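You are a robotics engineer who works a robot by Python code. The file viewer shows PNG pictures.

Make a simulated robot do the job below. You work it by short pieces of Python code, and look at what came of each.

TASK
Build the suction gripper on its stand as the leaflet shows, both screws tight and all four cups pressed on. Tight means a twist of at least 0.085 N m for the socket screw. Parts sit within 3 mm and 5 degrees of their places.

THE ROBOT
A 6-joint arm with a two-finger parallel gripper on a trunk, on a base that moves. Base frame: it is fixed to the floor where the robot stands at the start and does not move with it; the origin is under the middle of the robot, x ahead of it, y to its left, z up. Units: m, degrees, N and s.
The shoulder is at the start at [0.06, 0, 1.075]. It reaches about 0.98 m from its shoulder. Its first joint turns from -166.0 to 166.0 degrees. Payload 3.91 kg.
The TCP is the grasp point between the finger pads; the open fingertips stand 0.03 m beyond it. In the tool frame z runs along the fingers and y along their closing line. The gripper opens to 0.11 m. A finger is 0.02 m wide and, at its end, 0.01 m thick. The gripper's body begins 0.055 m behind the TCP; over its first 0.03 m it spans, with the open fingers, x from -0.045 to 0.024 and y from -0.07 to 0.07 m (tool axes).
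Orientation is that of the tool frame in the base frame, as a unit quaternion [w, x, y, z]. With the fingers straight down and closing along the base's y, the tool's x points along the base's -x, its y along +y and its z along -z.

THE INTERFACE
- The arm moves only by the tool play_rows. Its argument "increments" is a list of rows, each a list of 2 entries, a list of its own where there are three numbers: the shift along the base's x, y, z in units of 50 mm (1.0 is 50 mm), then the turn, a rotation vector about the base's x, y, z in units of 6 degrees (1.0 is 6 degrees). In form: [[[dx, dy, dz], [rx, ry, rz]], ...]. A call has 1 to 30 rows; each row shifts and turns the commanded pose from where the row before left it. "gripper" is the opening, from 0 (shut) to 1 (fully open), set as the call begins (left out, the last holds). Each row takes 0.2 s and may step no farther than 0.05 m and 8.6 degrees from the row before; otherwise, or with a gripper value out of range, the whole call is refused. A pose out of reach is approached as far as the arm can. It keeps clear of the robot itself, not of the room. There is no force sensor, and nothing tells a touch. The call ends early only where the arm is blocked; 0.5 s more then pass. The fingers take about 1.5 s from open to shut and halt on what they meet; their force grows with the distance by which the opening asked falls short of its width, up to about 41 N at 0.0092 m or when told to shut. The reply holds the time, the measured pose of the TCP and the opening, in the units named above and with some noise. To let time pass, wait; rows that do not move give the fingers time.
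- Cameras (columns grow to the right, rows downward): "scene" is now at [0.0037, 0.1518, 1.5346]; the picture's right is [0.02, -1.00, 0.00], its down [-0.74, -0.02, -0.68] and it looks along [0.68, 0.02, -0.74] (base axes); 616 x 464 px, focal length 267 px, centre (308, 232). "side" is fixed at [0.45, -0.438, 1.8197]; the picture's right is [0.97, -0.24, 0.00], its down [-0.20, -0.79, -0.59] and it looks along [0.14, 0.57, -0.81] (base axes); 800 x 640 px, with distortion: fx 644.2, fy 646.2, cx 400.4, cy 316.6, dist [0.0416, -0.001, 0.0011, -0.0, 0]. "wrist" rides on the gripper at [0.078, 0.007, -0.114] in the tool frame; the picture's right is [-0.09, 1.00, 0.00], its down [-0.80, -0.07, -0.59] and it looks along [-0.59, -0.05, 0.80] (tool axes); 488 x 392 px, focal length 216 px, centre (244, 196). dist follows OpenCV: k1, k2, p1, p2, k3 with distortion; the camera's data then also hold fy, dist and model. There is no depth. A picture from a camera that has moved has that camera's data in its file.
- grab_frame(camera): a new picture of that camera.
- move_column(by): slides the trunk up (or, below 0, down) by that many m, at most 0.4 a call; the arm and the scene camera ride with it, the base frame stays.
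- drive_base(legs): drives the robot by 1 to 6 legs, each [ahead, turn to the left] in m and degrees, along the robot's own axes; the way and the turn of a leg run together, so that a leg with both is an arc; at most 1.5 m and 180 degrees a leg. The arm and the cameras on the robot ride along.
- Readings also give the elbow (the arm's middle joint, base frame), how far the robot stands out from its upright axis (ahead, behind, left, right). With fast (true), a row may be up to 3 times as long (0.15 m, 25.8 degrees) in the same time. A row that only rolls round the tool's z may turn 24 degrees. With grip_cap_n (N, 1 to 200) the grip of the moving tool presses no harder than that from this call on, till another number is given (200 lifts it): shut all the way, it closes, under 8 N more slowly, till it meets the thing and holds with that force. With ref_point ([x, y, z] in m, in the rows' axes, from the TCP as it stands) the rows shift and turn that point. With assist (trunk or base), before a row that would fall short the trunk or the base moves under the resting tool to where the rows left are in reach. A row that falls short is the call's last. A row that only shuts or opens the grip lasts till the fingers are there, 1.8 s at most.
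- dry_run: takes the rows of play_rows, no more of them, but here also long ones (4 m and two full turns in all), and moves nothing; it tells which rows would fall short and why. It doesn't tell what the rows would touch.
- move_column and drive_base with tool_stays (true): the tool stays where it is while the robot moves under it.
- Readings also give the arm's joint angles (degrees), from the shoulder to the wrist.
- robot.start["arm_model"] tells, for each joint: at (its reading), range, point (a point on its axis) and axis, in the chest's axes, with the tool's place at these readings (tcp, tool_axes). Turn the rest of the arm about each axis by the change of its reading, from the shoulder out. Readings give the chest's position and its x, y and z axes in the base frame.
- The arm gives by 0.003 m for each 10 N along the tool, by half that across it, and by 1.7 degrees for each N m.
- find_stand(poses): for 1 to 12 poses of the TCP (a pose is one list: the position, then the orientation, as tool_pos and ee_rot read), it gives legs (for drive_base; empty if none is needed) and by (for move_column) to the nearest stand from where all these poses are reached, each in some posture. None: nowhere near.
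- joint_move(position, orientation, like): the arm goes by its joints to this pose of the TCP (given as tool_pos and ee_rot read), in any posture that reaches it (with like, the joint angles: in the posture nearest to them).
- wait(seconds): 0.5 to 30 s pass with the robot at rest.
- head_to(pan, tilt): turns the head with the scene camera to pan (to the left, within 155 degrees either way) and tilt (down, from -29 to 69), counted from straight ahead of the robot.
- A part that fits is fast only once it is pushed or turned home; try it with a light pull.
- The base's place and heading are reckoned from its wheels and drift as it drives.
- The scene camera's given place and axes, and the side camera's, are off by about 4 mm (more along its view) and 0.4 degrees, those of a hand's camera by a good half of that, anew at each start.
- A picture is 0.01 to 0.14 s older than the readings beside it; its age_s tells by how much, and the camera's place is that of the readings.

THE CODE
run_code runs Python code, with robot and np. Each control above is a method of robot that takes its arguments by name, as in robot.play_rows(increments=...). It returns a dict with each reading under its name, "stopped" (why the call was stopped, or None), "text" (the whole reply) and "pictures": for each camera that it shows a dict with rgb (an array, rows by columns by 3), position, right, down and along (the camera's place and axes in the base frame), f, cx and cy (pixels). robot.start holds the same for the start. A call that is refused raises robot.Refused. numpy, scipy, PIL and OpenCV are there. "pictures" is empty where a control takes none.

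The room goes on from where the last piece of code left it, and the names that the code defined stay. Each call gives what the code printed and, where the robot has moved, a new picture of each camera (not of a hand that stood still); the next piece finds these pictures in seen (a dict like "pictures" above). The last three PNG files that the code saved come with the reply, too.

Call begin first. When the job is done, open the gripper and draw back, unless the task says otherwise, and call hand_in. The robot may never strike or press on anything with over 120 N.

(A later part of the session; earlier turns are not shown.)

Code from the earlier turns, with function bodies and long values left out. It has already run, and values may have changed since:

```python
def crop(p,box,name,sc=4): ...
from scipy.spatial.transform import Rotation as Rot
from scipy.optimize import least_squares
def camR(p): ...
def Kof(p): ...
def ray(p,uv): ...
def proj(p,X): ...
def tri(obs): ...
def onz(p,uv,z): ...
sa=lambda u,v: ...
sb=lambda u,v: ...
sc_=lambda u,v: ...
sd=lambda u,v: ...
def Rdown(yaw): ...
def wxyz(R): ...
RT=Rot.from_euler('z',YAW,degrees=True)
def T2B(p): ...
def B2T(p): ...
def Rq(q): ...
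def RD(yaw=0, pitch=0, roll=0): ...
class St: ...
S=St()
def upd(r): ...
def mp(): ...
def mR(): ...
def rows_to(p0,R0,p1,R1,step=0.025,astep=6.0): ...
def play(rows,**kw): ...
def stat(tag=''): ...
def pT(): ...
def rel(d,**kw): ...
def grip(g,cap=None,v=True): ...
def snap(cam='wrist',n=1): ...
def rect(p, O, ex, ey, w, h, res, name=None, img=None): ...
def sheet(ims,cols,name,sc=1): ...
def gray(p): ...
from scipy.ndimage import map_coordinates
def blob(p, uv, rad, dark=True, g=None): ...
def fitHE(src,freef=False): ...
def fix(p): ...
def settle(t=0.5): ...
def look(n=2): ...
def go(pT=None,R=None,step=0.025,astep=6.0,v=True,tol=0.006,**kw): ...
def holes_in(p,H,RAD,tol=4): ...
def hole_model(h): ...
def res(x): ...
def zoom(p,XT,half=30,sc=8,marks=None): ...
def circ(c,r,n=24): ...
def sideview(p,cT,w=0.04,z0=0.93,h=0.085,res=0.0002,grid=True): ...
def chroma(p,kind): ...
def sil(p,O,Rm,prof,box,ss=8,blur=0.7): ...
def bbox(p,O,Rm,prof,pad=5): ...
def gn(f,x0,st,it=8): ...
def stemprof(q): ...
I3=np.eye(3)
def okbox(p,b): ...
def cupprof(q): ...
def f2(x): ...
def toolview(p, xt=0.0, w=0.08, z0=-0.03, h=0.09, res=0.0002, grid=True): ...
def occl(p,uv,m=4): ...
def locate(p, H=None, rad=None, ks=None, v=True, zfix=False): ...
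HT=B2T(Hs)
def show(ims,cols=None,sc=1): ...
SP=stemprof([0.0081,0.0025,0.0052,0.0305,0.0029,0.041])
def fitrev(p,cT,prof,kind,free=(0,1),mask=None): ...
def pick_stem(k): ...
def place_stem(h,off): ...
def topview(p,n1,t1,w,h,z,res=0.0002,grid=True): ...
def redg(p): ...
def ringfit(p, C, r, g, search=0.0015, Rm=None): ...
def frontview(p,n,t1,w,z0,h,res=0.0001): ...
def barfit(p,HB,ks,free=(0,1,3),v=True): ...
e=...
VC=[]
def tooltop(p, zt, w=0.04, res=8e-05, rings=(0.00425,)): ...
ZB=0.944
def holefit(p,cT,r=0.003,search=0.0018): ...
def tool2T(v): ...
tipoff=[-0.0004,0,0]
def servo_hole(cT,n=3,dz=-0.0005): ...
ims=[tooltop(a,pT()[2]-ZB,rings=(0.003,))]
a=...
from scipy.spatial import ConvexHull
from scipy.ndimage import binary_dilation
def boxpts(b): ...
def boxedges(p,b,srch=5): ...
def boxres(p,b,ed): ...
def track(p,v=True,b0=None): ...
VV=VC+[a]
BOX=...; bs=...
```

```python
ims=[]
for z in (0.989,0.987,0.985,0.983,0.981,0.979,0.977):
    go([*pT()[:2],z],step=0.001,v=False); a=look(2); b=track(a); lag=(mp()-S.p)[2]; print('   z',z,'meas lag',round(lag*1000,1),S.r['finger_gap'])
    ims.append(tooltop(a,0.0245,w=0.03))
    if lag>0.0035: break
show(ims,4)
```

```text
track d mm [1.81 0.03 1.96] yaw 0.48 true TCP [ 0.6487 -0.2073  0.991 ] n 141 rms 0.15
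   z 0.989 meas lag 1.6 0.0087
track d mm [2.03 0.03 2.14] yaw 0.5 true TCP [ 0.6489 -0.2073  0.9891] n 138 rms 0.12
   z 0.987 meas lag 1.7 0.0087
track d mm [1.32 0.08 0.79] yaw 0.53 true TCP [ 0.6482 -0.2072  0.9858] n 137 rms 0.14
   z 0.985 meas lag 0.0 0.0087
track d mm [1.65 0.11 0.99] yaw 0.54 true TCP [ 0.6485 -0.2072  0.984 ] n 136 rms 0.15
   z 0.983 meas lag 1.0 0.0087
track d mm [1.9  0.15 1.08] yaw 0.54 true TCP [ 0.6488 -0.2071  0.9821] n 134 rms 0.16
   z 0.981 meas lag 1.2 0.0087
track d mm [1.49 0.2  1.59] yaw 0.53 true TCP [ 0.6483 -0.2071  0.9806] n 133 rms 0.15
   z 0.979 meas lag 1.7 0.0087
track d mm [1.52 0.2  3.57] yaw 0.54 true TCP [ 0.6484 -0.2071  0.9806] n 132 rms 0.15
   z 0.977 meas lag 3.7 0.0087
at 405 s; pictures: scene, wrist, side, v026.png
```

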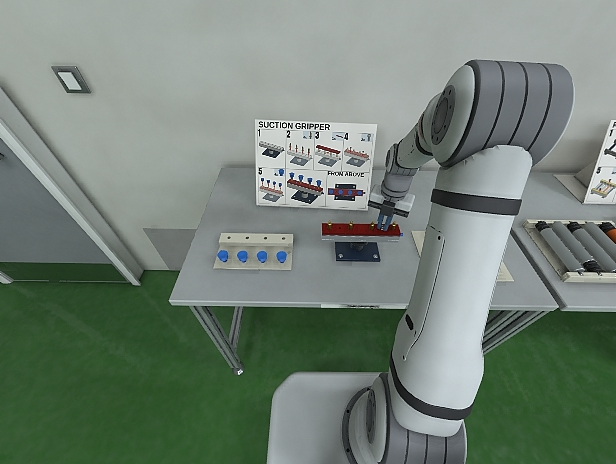

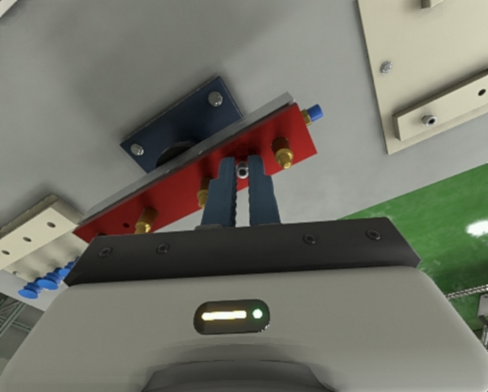

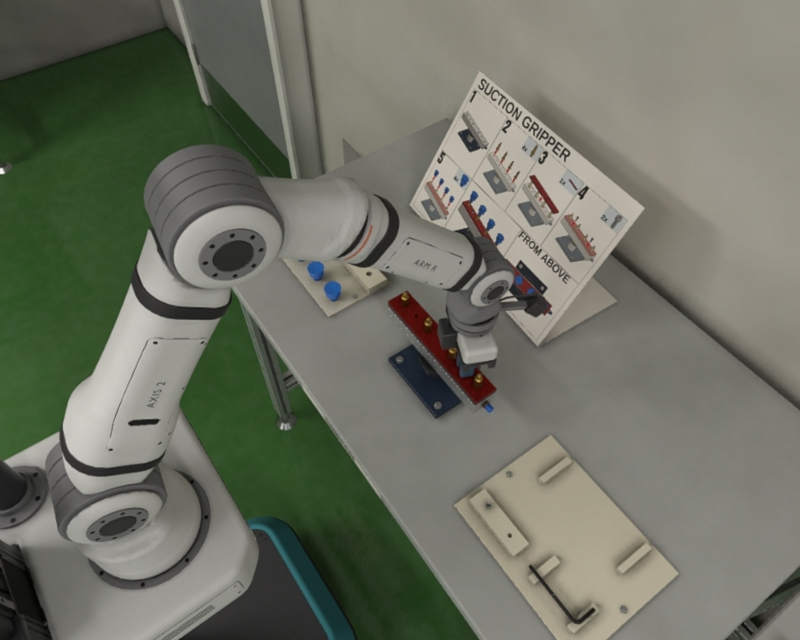

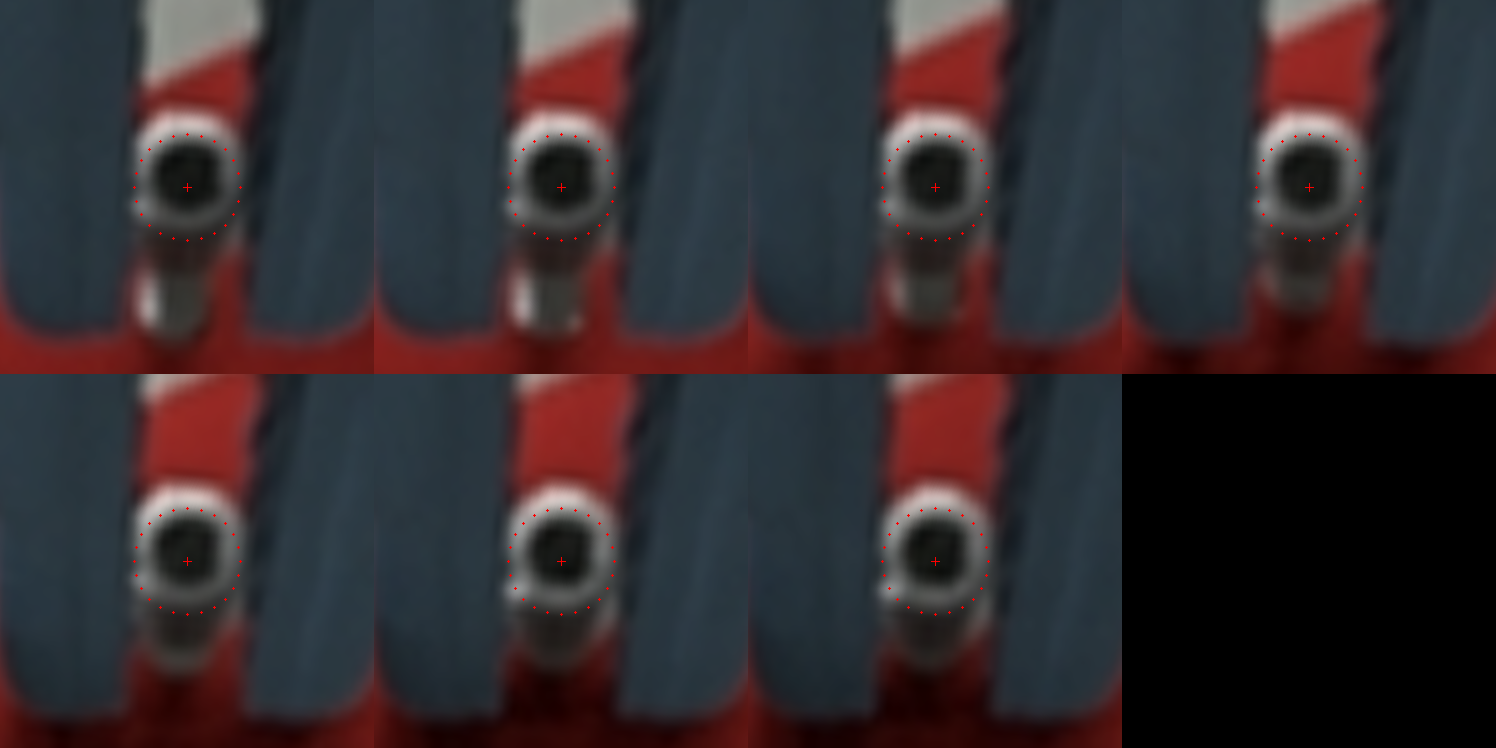

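```python
S.yaw=155.0
def turn(y1,off=(0,0,0),dz=0.0,astep=8.0,v=True,tol=0.007,**kw):
    # roll about a vertical axis that passes through the tool point off
    y0=S.yaw; n=int(np.ceil(abs(y1-y0)/astep)); C=S.p+S.R.apply(off); rows=[]; p,R=S.p.copy(),S.R; R0=S.R
    for i in range(1,n+1):
        Rn=Rot.from_euler('z',(y1-y0)*i/n,degrees=True)*R0; pn=C-Rn.apply(off)+[0,0,dz*i/n]
        rows.append([list(map(float,(pn-p)/0.05)),[0.,0.,float((y1-y0)/n/6)]]); p,R=pn,Rn
    r=play(rows,**kw); S.p,S.R,S.yaw=p,R,y1
    bad=r['stopped'] or np.linalg.norm(mp()-p)>tol or (mR()*R.inv()).magnitude()>np.radians(2.5)
    if v or bad: stat('turn %d'%y1)
    if bad: print(r['text']); raise RuntimeError('off pose')
go([*pT()[:2],0.9778],v=False)
ims=[]
for y in (75,0,-75,-155):
    turn(y,off=(-0.0006,0,0),dz=-0.0002); a=look(2); track(a); ims.append(tooltop(a,0.0245,w=0.03))
show(ims)
```

```text
turn 75 T [ 0.6473 -0.2074  0.9803] err mm [1.2 0.2 2.7] deg [-0.2   0.15 -0.19] gap 0.0087 j [8.5, 26.5, 0.0, 107.6, -0.2, 46.0, -83.7] chest z 1.0754
track d mm [0.61 0.03 0.91] yaw -0.04 true TCP [ 0.6468 -0.2076  0.9785] n 63 rms 0.18
turn 0 T [ 0.647  -0.2064  0.9801] err mm [1.3 0.6 2.7] deg [ 0.    0.   -0.21] gap 0.0087 j [8.6, 26.4, 0.0, 107.8, 0.2, 45.8, -9.1] chest z 1.0754
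track d mm [ 1.43 -0.2   1.69] yaw 0.38 true TCP [ 0.6471 -0.2072  0.9791] n 241 rms 0.15
turn -75 T [ 0.6471 -0.2059  0.9798] err mm [0.9 0.6 2.6] deg [-0.11 -0.4  -0.34] gap 0.0088 j [8.4, 26.3, 0.0, 108.1, 0.1, 45.2, 66.3] chest z 1.0754
track d mm [ 1.02 -0.01 -1.81] yaw 0.0 true TCP [ 0.6472 -0.2065  0.9754] n 99 rms 0.36
turn -155 T [ 0.6483 -0.2074  0.9794] err mm [ 1.5 -0.6  2.4] deg [-0.22 -0.24 -0.23] gap 0.0087 j [8.4, 26.5, 0.0, 107.9, -0.2, 45.4, 146.4] chest z 1.0754
track d mm [2.03 0.6  3.24] yaw 0.21 true TCP [ 0.6489 -0.2062  0.9802] n 252 rms 0.2
at 417 s; pictures: scene, wrist, side, v027.png
```

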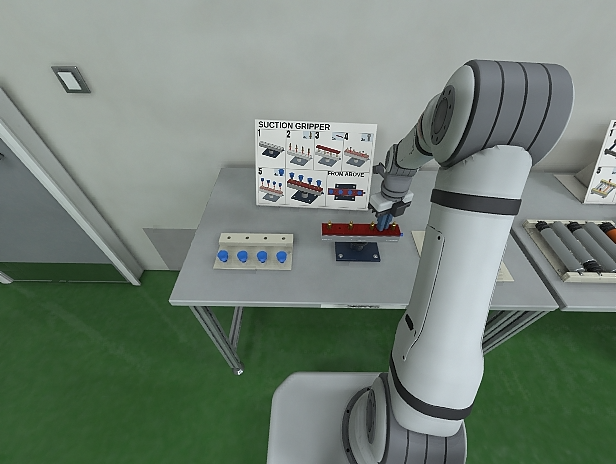

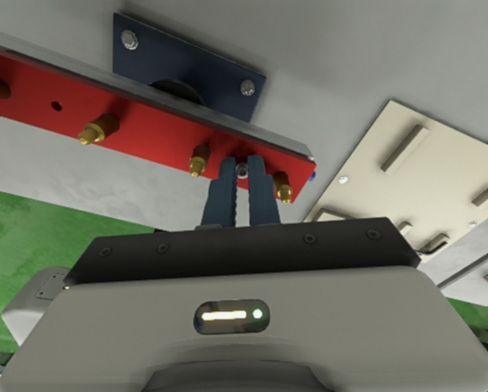

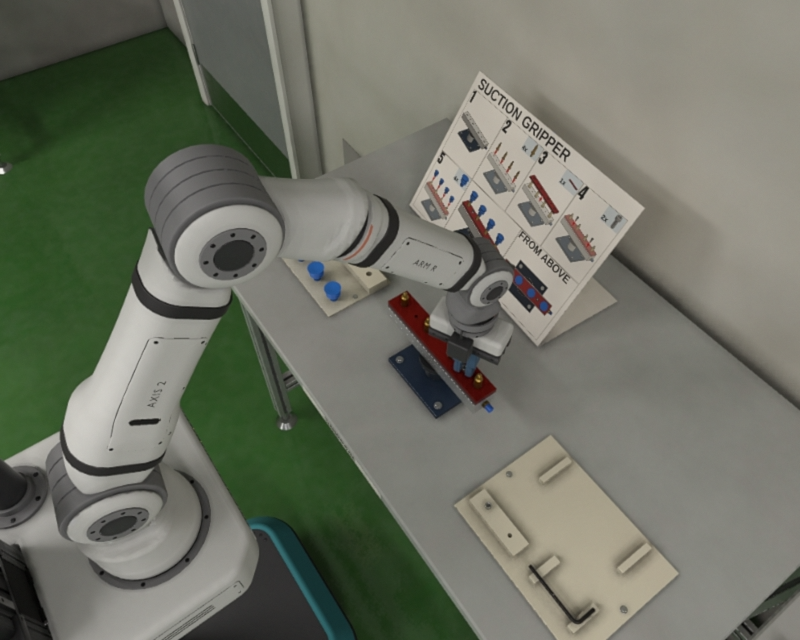

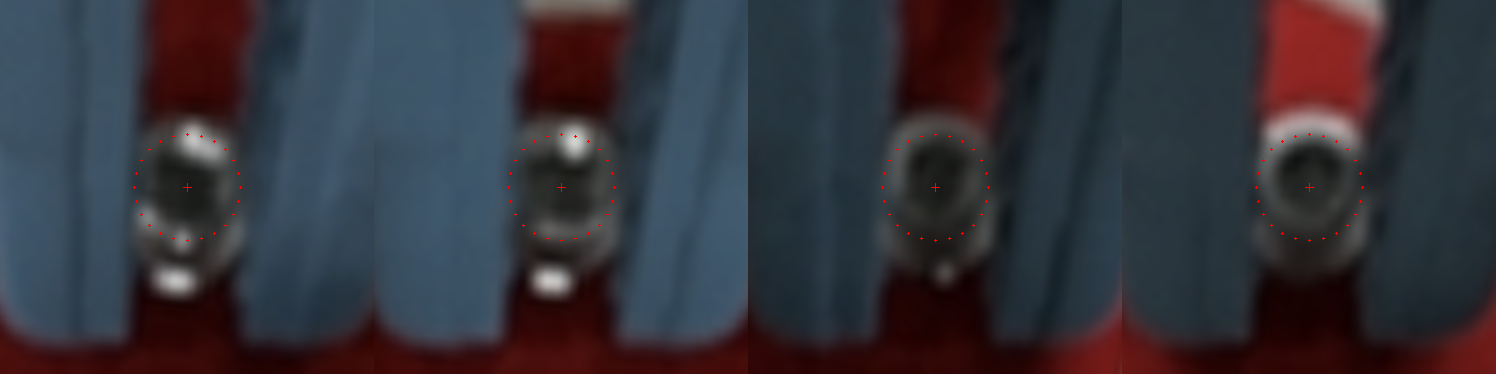

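```python
for z in (0.979,0.9805,0.982,0.979):
    go([*pT()[:2],z],step=0.001); track(look(2))
```

```text
T [ 0.6483 -0.2074  0.9794] err mm [ 1.5 -0.6  0.4] deg [-0.23 -0.12 -0.08] gap 0.0087 j [8.4, 26.4, 0.0, 107.9, -0.2, 45.5, 146.4] chest z 1.0753
track d mm [1.86 0.56 1.16] yaw 0.07 true TCP [ 0.6487 -0.2062  0.9802] n 256 rms 0.21
 T [ 0.6483 -0.2074  0.9794] err mm [ 1.5 -0.6 -1.1] deg [-0.22 -0.24  0.03] gap 0.0087 j [8.4, 26.3, 0.0, 108.0, -0.2, 45.4, 146.3] chest z 1.0739
track d mm [ 1.6   0.38 -0.73] yaw 0.0 true TCP [ 0.6485 -0.2064  0.9798] n 258 rms 0.22
 T [ 0.6484 -0.2074  0.9795] err mm [ 1.6 -0.6 -2.5] deg [-0.23 -0.12  0.03] gap 0.0087 j [8.4, 26.3, 0.0, 108.0, -0.2, 45.4, 146.3] chest z 1.0739
track d mm [ 1.23  0.05 -2.77] yaw -0.06 true TCP [ 0.6481 -0.2067  0.9792] n 258 rms 0.25
 T [ 0.6484 -0.2074  0.9795] err mm [ 1.6 -0.6  0.5] deg [-0.22 -0.24  0.03] gap 0.0087 j [8.4, 26.5, 0.0, 107.9, -0.3, 45.5, 146.4] chest z 1.074
track d mm [1.87 0.57 1.21] yaw 0.06 true TCP [ 0.6487 -0.2062  0.9802] n 257 rms 0.21
at 422 s; pictures: scene, wrist, side
```

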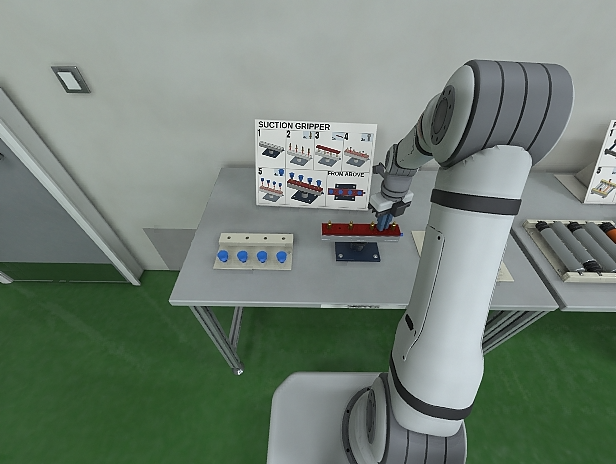

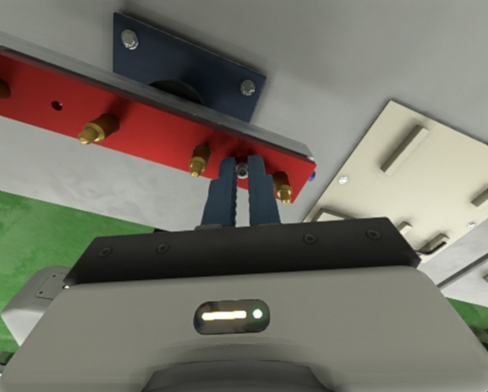

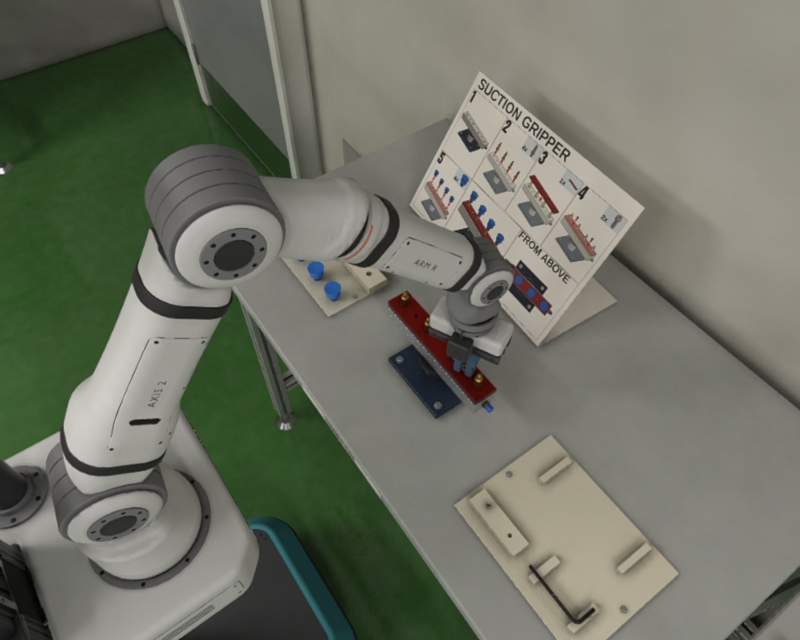

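```python
go([*pT()[:2],0.9785],v=False); grip(0.017); 
SX=np.array([0.6464,-0.2071]); go([*SX,0.9802],v=False)
VH=[look(3)]
for y in (-75,0,75,155):
    turn(y,v=False); VH.append(look(3))
def socket(p,cT,r=0.0026):
    g=p['img'][...,1].astype(np.float32); C=T2B(cT)
    for s_ in (0.0014,0.0009):
        q=ringfit(p,C,r,g,search=s_)
        if q is None: return None
        C=q[0]
    return B2T(C),q[1],q[2]
def headfit(VH,c0):
    ob=[]
    for p in VH:
        q=socket(p,c0)
        if q is not None: ob.append((p,proj(p,T2B(q[0]))[0]))
    X,e=tri(ob); return B2T(X),e
print([socket(p,[*SX,0.9543]) for p in VH]); print(headfit(VH,[*SX,0.9543]))
show([tooltop(p,0.9802-0.9543,w=0.024) for p in VH])
```

```text
grip T [ 0.6486 -0.2074  0.9792] err mm [ 1.8 -0.6  0.7] deg [-0.23 -0.12  0.03] gap 0.0172 j [8.4, 26.5, 0.0, 107.8, -0.2, 45.4, 146.3] chest z 1.0742
[(array([ 0.646 , -0.2076,  0.9543]), np.float64(0.00292274765468351), np.float64(0.06258078884737545)), (array([ 0.6464, -0.208 ,  0.9543]), np.float64(0.002795252372056823), np.float64(0.12403517026730546)), (array([ 0.6459, -0.2075,  0.9543]), np.float64(0.002841037793406426), np.float64(0.10980385416949719)), (array([ 0.6457, -0.2081,  0.9543]), np.float64(0.0028418279895400874), np.float64(0.07803712850323191)), (array([ 0.646 , -0.2073,  0.9543]), np.float64(0.00283095046024922), np.float64(0.02365530537153343))]
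(array([ 0.646 , -0.2077,  0.9543]), [0.0001, 0.0005, 0.0002, 0.0005, 0.0003])
at 435 s; pictures: scene, wrist, side, v028.png
```

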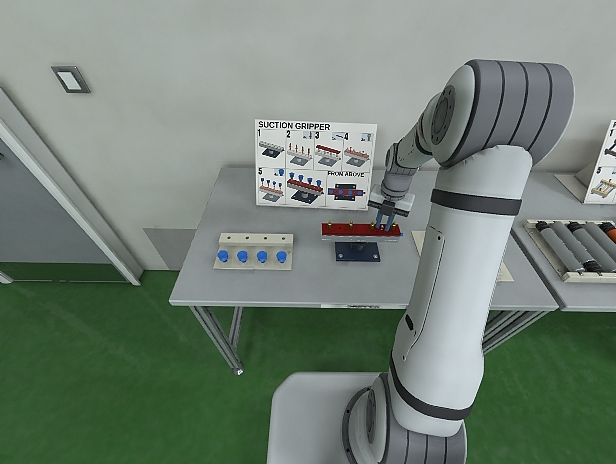

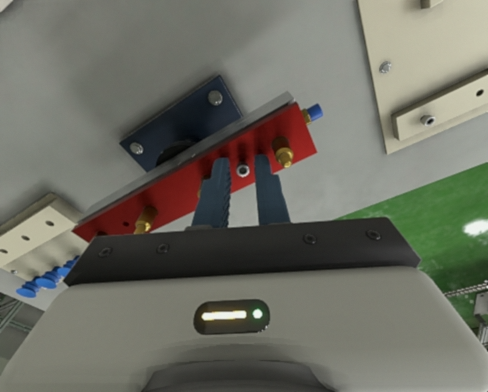

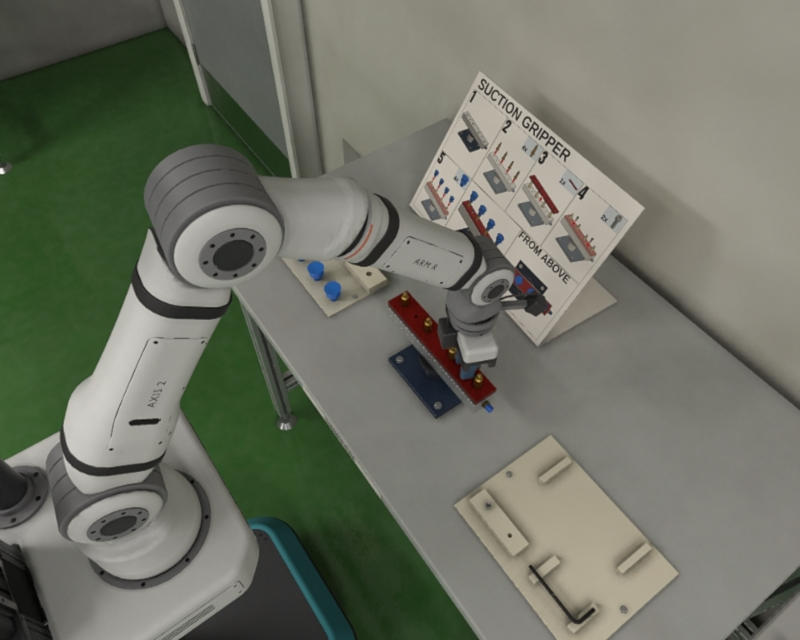

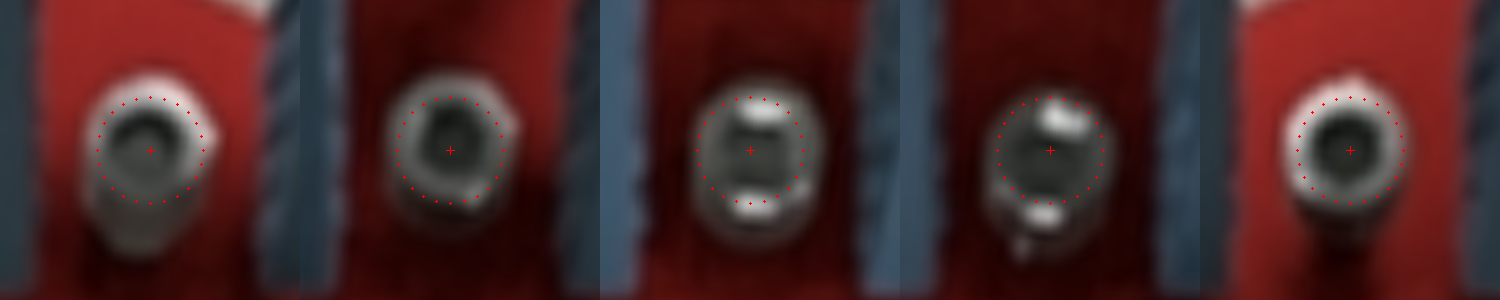

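```python
def stroke(c,cap=25,dz=-0.0009,depth=0.0045,y0=155,y1=-155,pre=-0.0004):
    go([c[0],c[1],c[2]+0.03-depth],v=False,step=0.002)
    grip(0.0,cap=cap,v=False); settle(); m0=mp().copy(); g0=S.r['finger_gap']
    rel([0,0,pre],v=False)
    turn(y1,dz=dz,v=False); settle(); m1=mp().copy(); e=RT.inv().apply((mR()*S.R.inv()).as_rotvec(degrees=True))
    print('gap',g0,S.r['finger_gap'],'meas z',m0[2],m1[2],'lag deg',np.round(e,2),'j7',S.r['joint angles'][6])
    rel([0,0,-pre],v=False); grip(0.018,v=False); settle()
    rel([0,0,0.001],v=False)
    VH=[look(2)]
    for y in (-75,0,75,y0):
        turn(y,v=False); VH.append(look(2))
    c1,e=headfit(VH,c+[0,0,dz]); print('head',c1,e)
    return c1,VH
c=np.array([0.646,-0.2077,0.9543]); ims=[]
for i in range(2):
    c,VH=stroke(c); ims+=[tooltop(p,B2T(p['cp'])[2]-c[2],w=0.024,rings=(0.005,)) for p in VH]
show(ims,5)
```

```text
gap 0.0085 0.0083 meas z 0.9807 0.9807 lag deg [ 0.   -0.11 -0.08] j7 146.0
head [ 0.6461 -0.2074  0.9527] [0.0007, 0.0003, 0.0005, 0.0001, 0.0006]
gap 0.0088 0.0084 meas z 0.98 0.9784 lag deg [ 0.01 -0.23 -0.23] j7 146.2
head [ 0.646  -0.2078  0.9512] [0.0002, 0.0001, 0.0002, 0.0005, 0.0005]
at 486 s; pictures: scene, wrist, side, v029.png
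```

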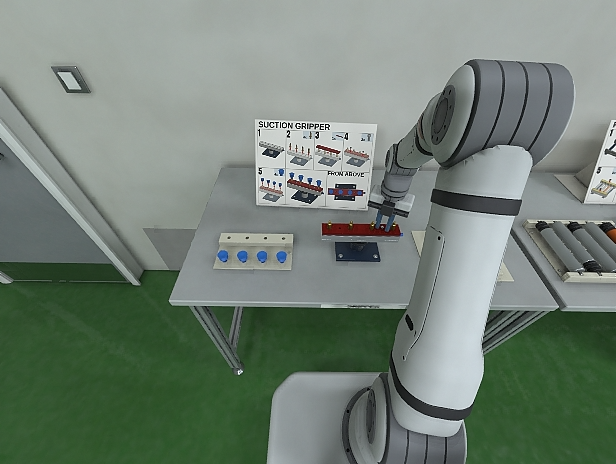

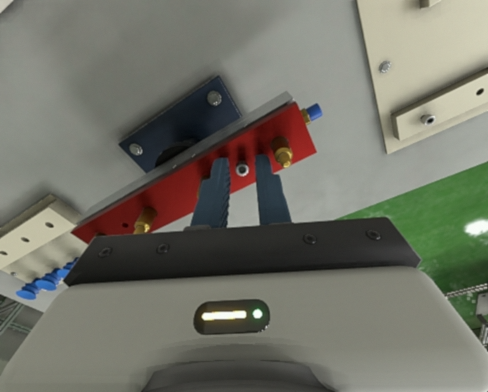

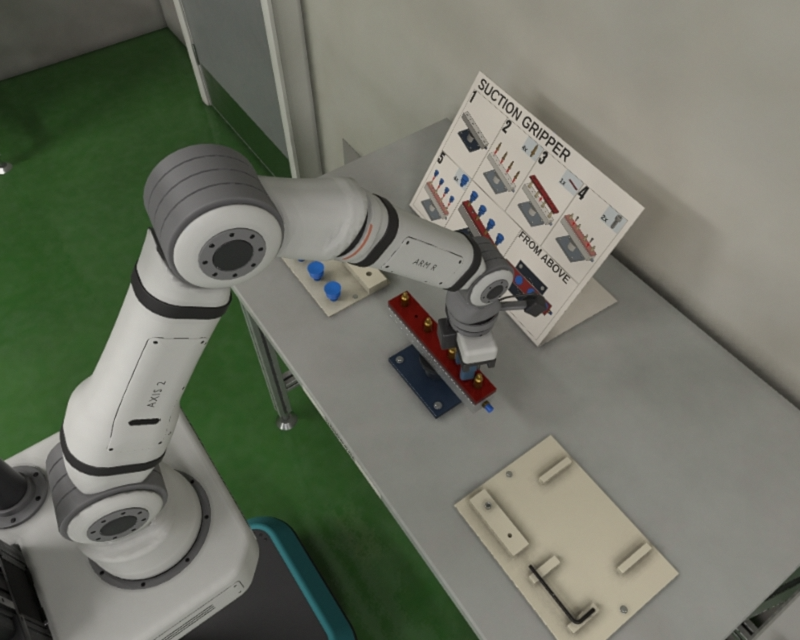

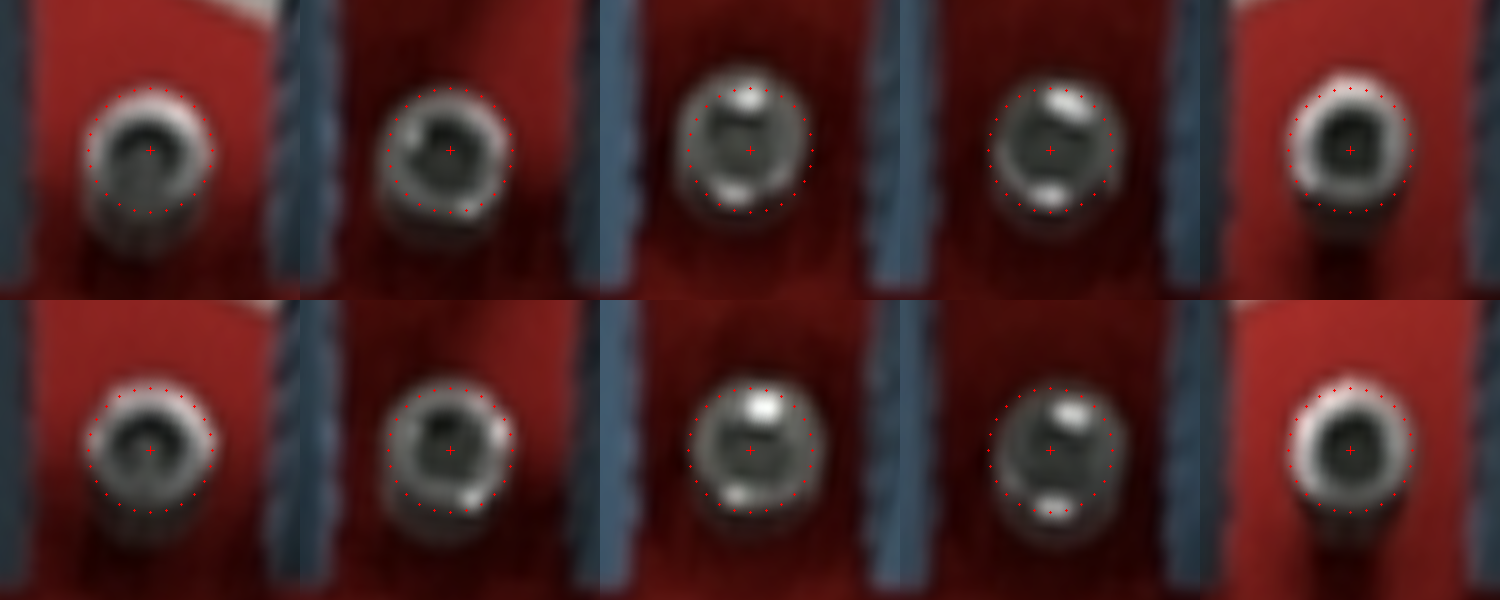

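```python
ims=[]
for i in range(2):
    c,VH=stroke(c,depth=0.004); ims+=[tooltop(p,B2T(p['cp'])[2]-c[2],w=0.024,rings=(0.005,)) for p in VH]
show(ims,5)
```

```text
gap 0.0081 0.0077 meas z 0.9801 0.9811 lag deg [-0.23 -0.01 -0.48] j7 146.7
head [ 0.6458 -0.2074  0.9498] [0.0003, 0.0003, 0.0004, 0.0002, 0.0004]
gap 0.0087 0.0079 meas z 0.9795 0.9783 lag deg [-0.11 -0.12 -0.48] j7 146.4
head [ 0.6456 -0.2074  0.9476] [0.0005, 0.0006, 0.0008, 0.0003, 0.0004]
at 540 s; pictures: scene, wrist, side, v030.png
```

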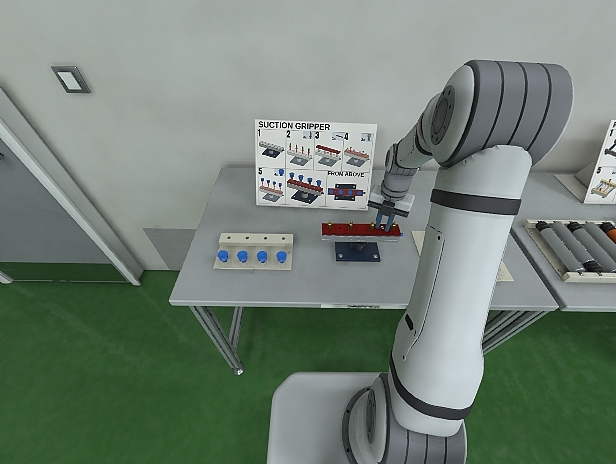

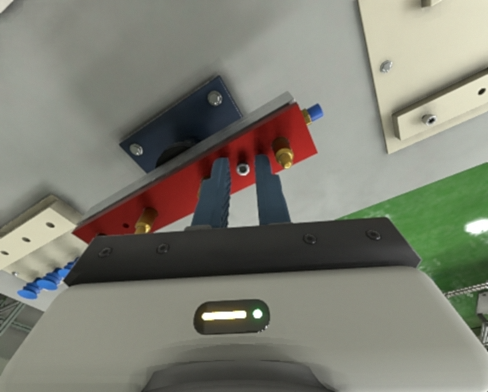

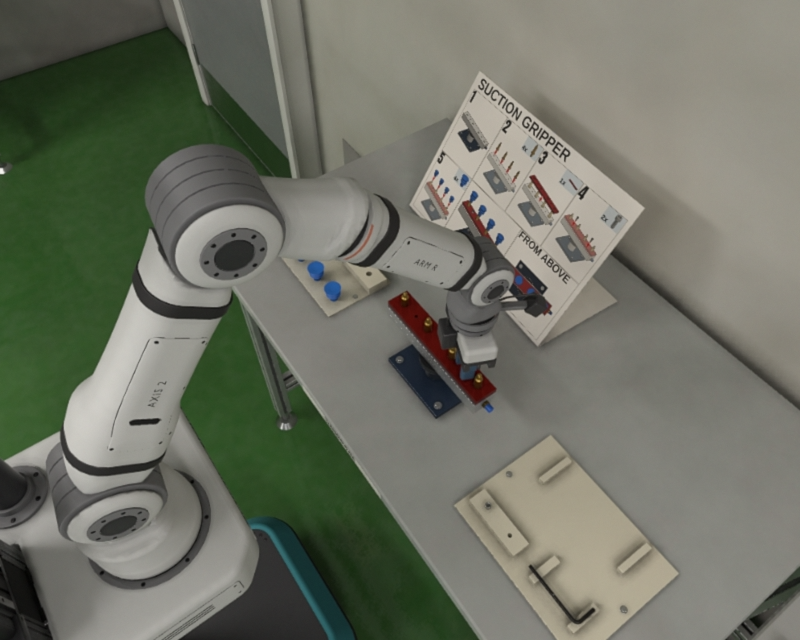

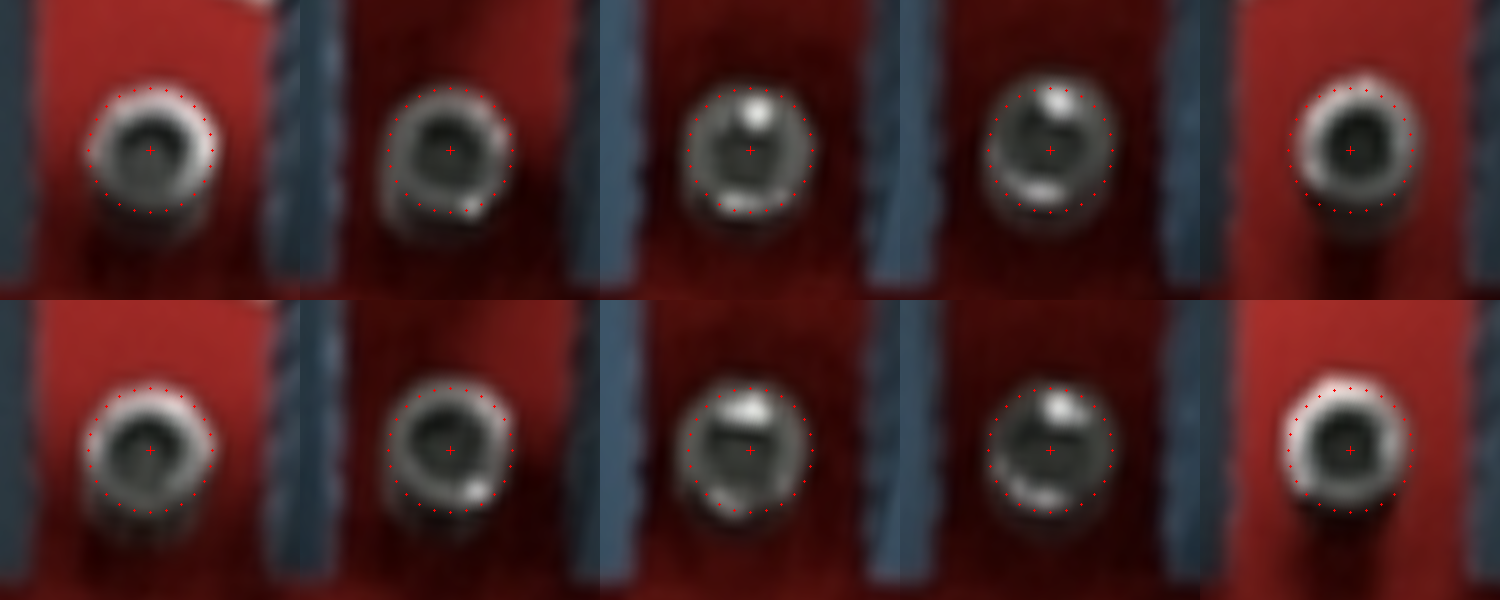

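```python
stat()
go([*pT()[:2],1.03],step=0.01,tol=0.012); 
turn(0,v=False,tol=0.012); stat(); a=look(3); track(a)
go([0.625,-0.207,1.0],RD(0,30),tol=0.012); a=look(3); track(a)
show([sideview(a,[0.6465,-0.2074],w=0.03,z0=0.97,h=0.045,res=0.00006)])
```

```text
T [ 0.6478 -0.2069  0.9796] err mm [1.9 0.5 3.7] deg [-0.06  0.15 -0.55] gap 0.0178 j [8.4, 26.5, 0.0, 107.6, -0.3, 46.0, -163.3] chest z 1.0742
 T [ 0.647  -0.2074  1.0348] err mm [ 1.2 -0.   4.8] deg [-0.11  0.05 -0.55] gap 0.0178 j [8.4, 22.0, 0.0, 104.8, -0.2, 53.2, -163.3] chest z 1.0742
 T [ 0.6466 -0.2074  1.0343] err mm [ 0.8 -0.   4.3] deg [ 0.02  0.11 -0.57] gap 0.0178 j [8.5, 21.9, 0.0, 105.0, 0.0, 53.1, -8.6] chest z 1.0742
track d mm [ 0.22 -0.56  3.1 ] yaw 0.37 true TCP [ 0.646  -0.2079  1.0331] n 207 rms 0.18
 T [ 0.6264 -0.2072  1.0037] err mm [ 1.4 -0.2  3.7] deg [ 0.1   0.24 -0.38] gap 0.0178 j [11.4, 13.4, 0.0, 129.6, 37.7, 9.7, -47.5] chest z 1.0743
track d mm [2.41 0.37 3.13] yaw 0.23 true TCP [ 0.6274 -0.2066  1.0031] n 260 rms 0.3
at 548 s; pictures: scene, wrist, side, v031.png
```

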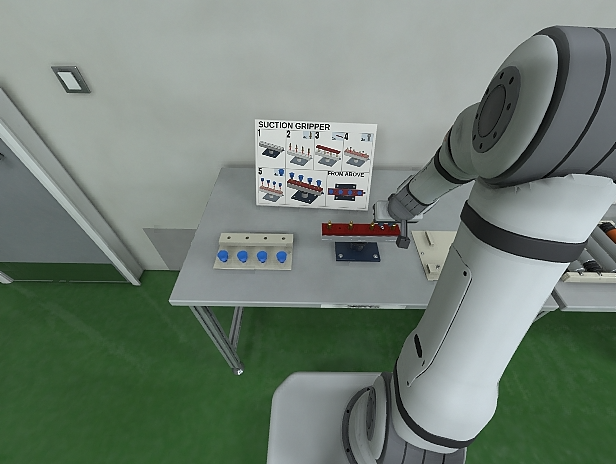

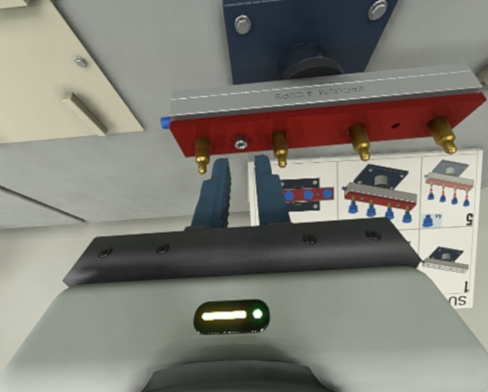

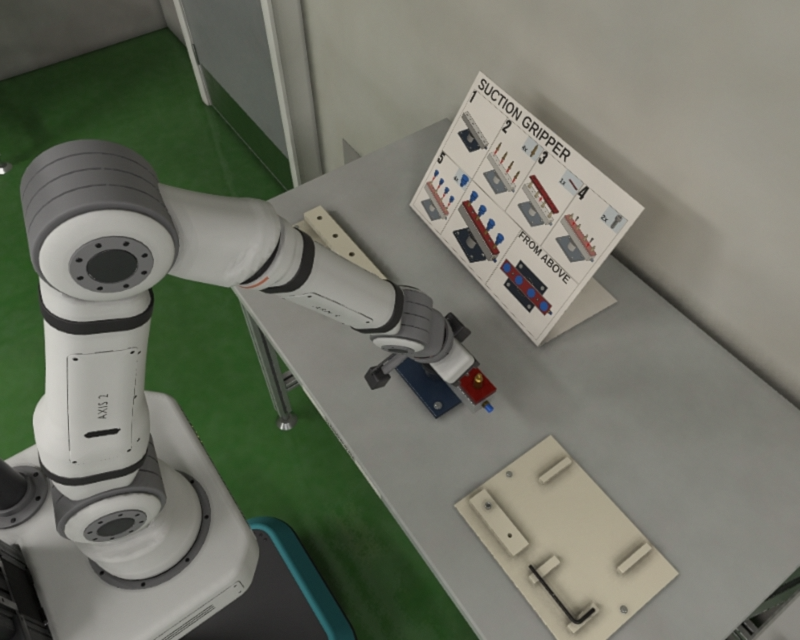

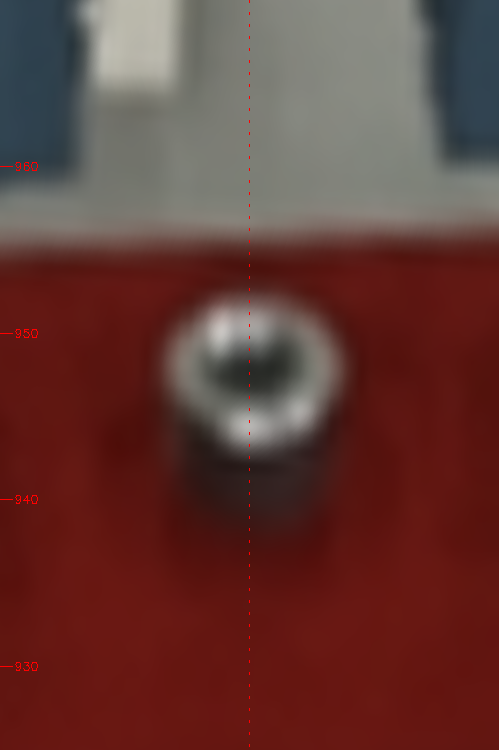

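```python
S.rem=np.zeros(6)
def play(rows,**kw):
    r=None; q=[]
    for a_,b_ in rows:
        w=np.r_[a_,b_]+S.rem; u=np.round(w,3); S.rem=w-u; q.append([list(map(float,u[:3])),list(map(float,u[3:]))])
    for i in range(0,len(q),30):
        r=upd(robot.play_rows(increments=q[i:i+30],**kw))
        if r['stopped']: print('STOPPED',r['stopped']); break
    return r
go([0.647,-0.207,1.03],RD(0,0),tol=0.012,v=False)
def resync(n=12,apply=True):
    p0=pT(); R0=S.R; E=[]; rng=np.random.default_rng(1)
    for i in range(n):
        go(p0+rng.uniform(-1,1,3)*[0.02,0.02,0.008]+[0,0,0.008],v=False,tol=0.015); E.append(np.r_[(mp()-S.p)*1000,(S.R.inv()*mR()).as_rotvec(degrees=True)])
    E=np.array(E); m=E.mean(0); print('mean T',B2T(m[:3]),m[3:],'sd',E.std(0))
    if apply: S.p=S.p+m[:3]/1000; S.R=S.R*Rot.from_rotvec(m[3:],degrees=True)
    go(p0,R0,v=False)
resync(16)
resync(10,False)
a=look(3); track(a); print(holefit(a,[0.6488,-0.080,0.9455]))
```

```text
mean T [1.5472 0.6213 4.488 ] [-0.0976  0.1269  0.2538] sd [0.7199 0.6112 0.7799 0.0674 0.0654 0.0545]
mean T [-0.2175  0.3649 -0.0161] [-0.1387  0.1131  0.2904] sd [0.607  0.51   0.8169 0.0881 0.0696 0.0516]
track d mm [-1.26 -0.36 -1.57] yaw 0.32 true TCP [ 0.6457 -0.2074  1.0284] n 213 rms 0.18
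(array([ 0.6502, -0.0794,  0.9455]), np.float64(0.0026647242936910353), np.float64(0.08341600829723941))
at 571 s; pictures: scene, wrist, side
```

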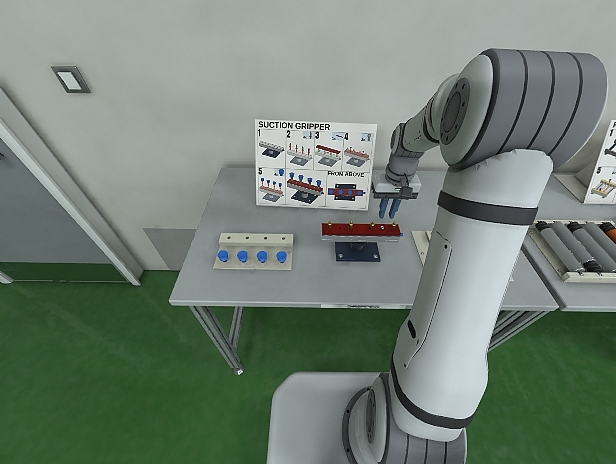

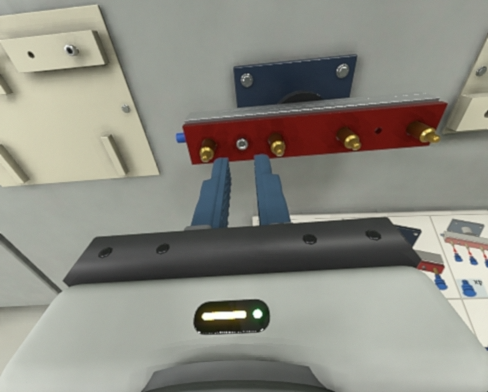

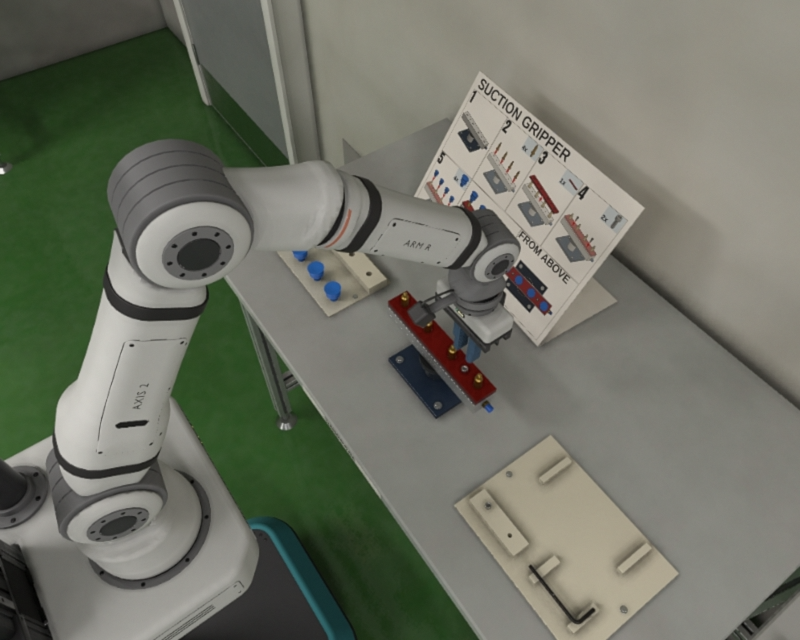

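```python
S.yaw=0.0
def insp(t):
    go([0.63,t,1.03],RD(0,0),v=False); go([0.625,t,1.003],RD(0,30),v=False); a=look(4); go([0.63,t,1.03],RD(0,0),v=False); return a
go([0.647,-0.207,1.05],v=False)
c2=np.array([0.5597,-0.3764,0.8758])
go([*c2[:2],1.05],v=False,step=0.04); grip(0.02,v=False); go([*c2[:2],0.912],v=False)
VH=[]
for y in (0,90,-90,0):
    turn(y,v=False); VH.append(look(3))
print([socket(p,c2) for p in VH]); c2,e=headfit(VH,c2); print(c2,e)
show([tooltop(p,B2T(p['cp'])[2]-c2[2],w=0.024,rings=(0.005,)) for p in VH])
```

```text
Traceback (most recent call last):
  File "code53", line 10, in <module>
    turn(y,v=False); VH.append(look(3))
    ~~~~^^^^^^^^^^^
  File "code46", line 10, in turn
    bad=r['stopped'] or np.linalg.norm(mp()-p)>tol or (mR()*R.inv()).magnitude()>np.radians(2.5)
        ~^^^^^^^^^^^
TypeError: 'NoneType' object is not subscriptable
at 575 s; pictures: scene, wrist, side
```

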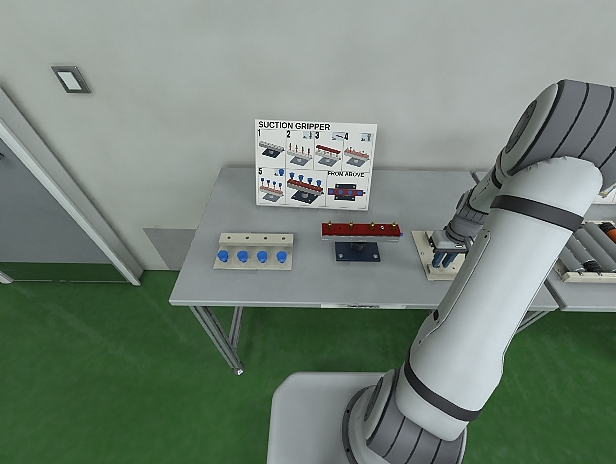

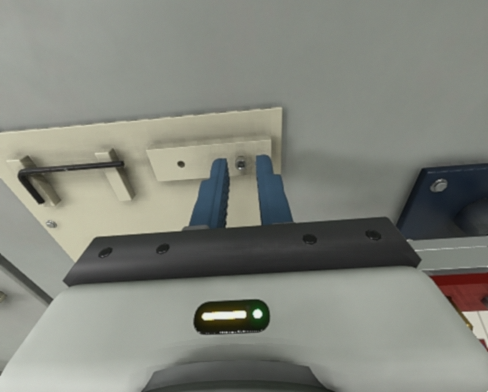

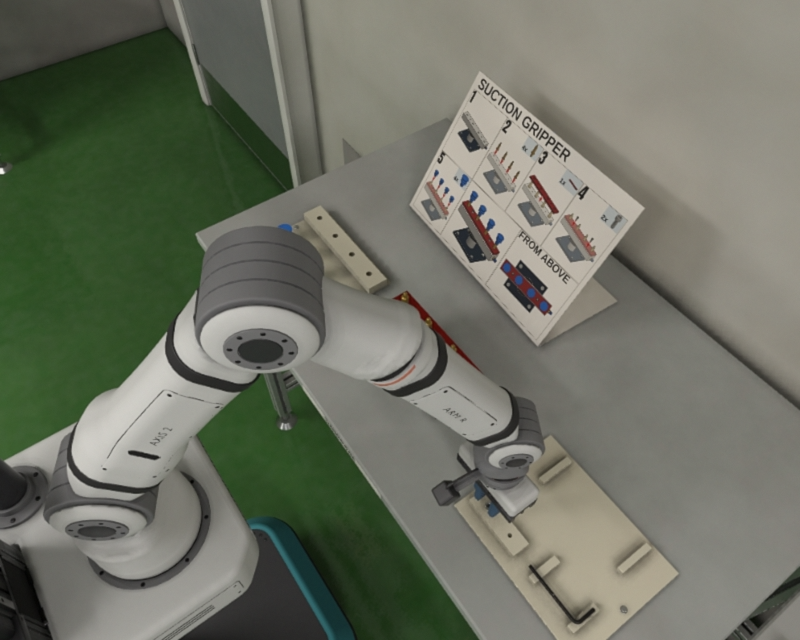

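```python
VH=[look(3)]
for y in (90,-90,0):
    turn(y,v=False); VH.append(look(3))
print([socket(p,c2) for p in VH]); c2,e=headfit(VH,c2); print(c2,e)
show([tooltop(p,B2T(p['cp'])[2]-c2[2],w=0.024,rings=(0.005,)) for p in VH])
```

```text
[(array([ 0.5599, -0.3772,  0.8758]), np.float64(0.0029435683116360674), np.float64(0.13788104593728379)), (array([ 0.5588, -0.3768,  0.8758]), np.float64(0.003007980602125001), np.float64(0.1292644300834936)), (array([ 0.5596, -0.3776,  0.8758]), np.float64(0.0027558765448779227), np.float64(0.06039080400324832)), (array([ 0.5601, -0.3763,  0.8758]), np.float64(0.0028910495028676565), np.float64(0.1356186802899469))]
[ 0.5593 -0.3769  0.8767] [0.0002, 0.0007, 0.0004, 0.0007]
at 588 s; pictures: scene, wrist, side, v032.png
```

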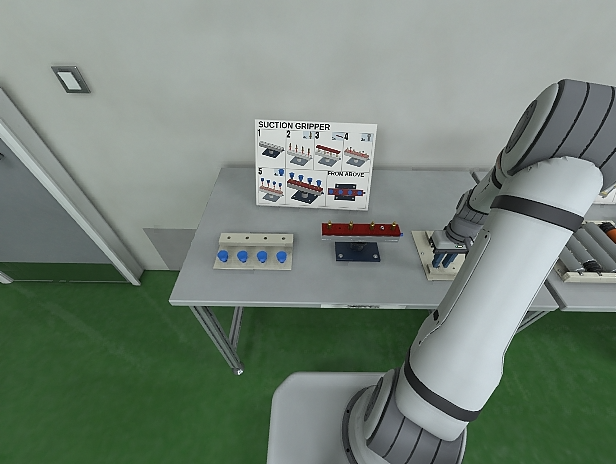

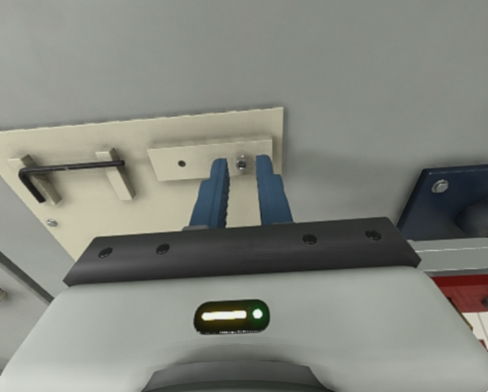

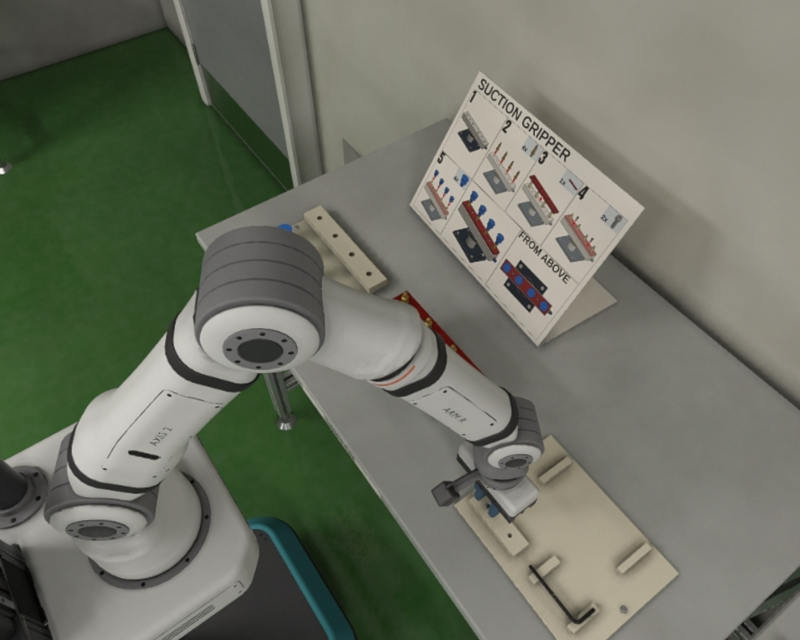

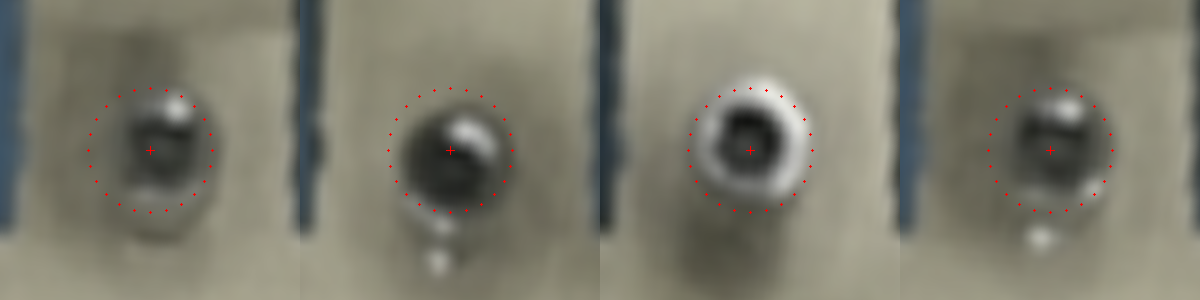

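```python
go([0.5593,-0.3769,0.9003],step=0.004); a=look(3)
grip(0.0,cap=25); settle(); b=look(3)
rel([0,0,0.015],step=0.003,v=False); go([*pT()[:2],1.05],step=0.02,v=False); cc=look(3)
H1=np.array([0.6492,-0.0797,0.9455]); ZB=0.9455
go([*H1[:2],1.05],RD(75),step=0.025,v=False); S.yaw=75.0
turn(155)
go([*H1[:2],1.0055],step=0.008); d=look(3); print(holefit(d,H1))
show([tooltop(p,0.0245) for p in (a,b)]+[tooltop(d,1.0055-ZB,rings=(0.003,))])
```

```text
T [ 0.5582 -0.3763  0.9006] err mm [-1.1  0.6  0.3] deg [-0.13 -0.09  0.01] gap 0.0198 j [30.8, 31.9, 0.0, 114.9, 0.0, 33.1, -31.3] chest z 1.0742
grip T [ 0.5584 -0.3763  0.9004] err mm [-0.9  0.6  0.1] deg [-0.13 -0.09  0.01] gap 0.0082 j [30.8, 32.0, 0.0, 114.8, 0.0, 33.1, -31.2] chest z 1.0742
turn 155 T [ 0.6487 -0.0782  1.0505] err mm [-0.5  1.5  0.5] deg [-0.21  0.09  0.02] gap 0.0081 j [-6.2, 20.8, 0.0, 104.1, -0.3, 55.2, -149.1] chest z 1.0742
 T [ 0.6488 -0.0781  1.0035] err mm [-0.4  1.6 -2. ] deg [-0.21  0.09 -0.21] gap 0.0081 j [-6.2, 24.2, 0.0, 106.8, -0.3, 49.1, -149.0] chest z 1.0742
(array([ 0.6484, -0.0792,  0.9455]), np.float64(0.0027557096238732194), np.float64(0.06626993212698376))
at 603 s; pictures: scene, wrist, side, v033.png
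```

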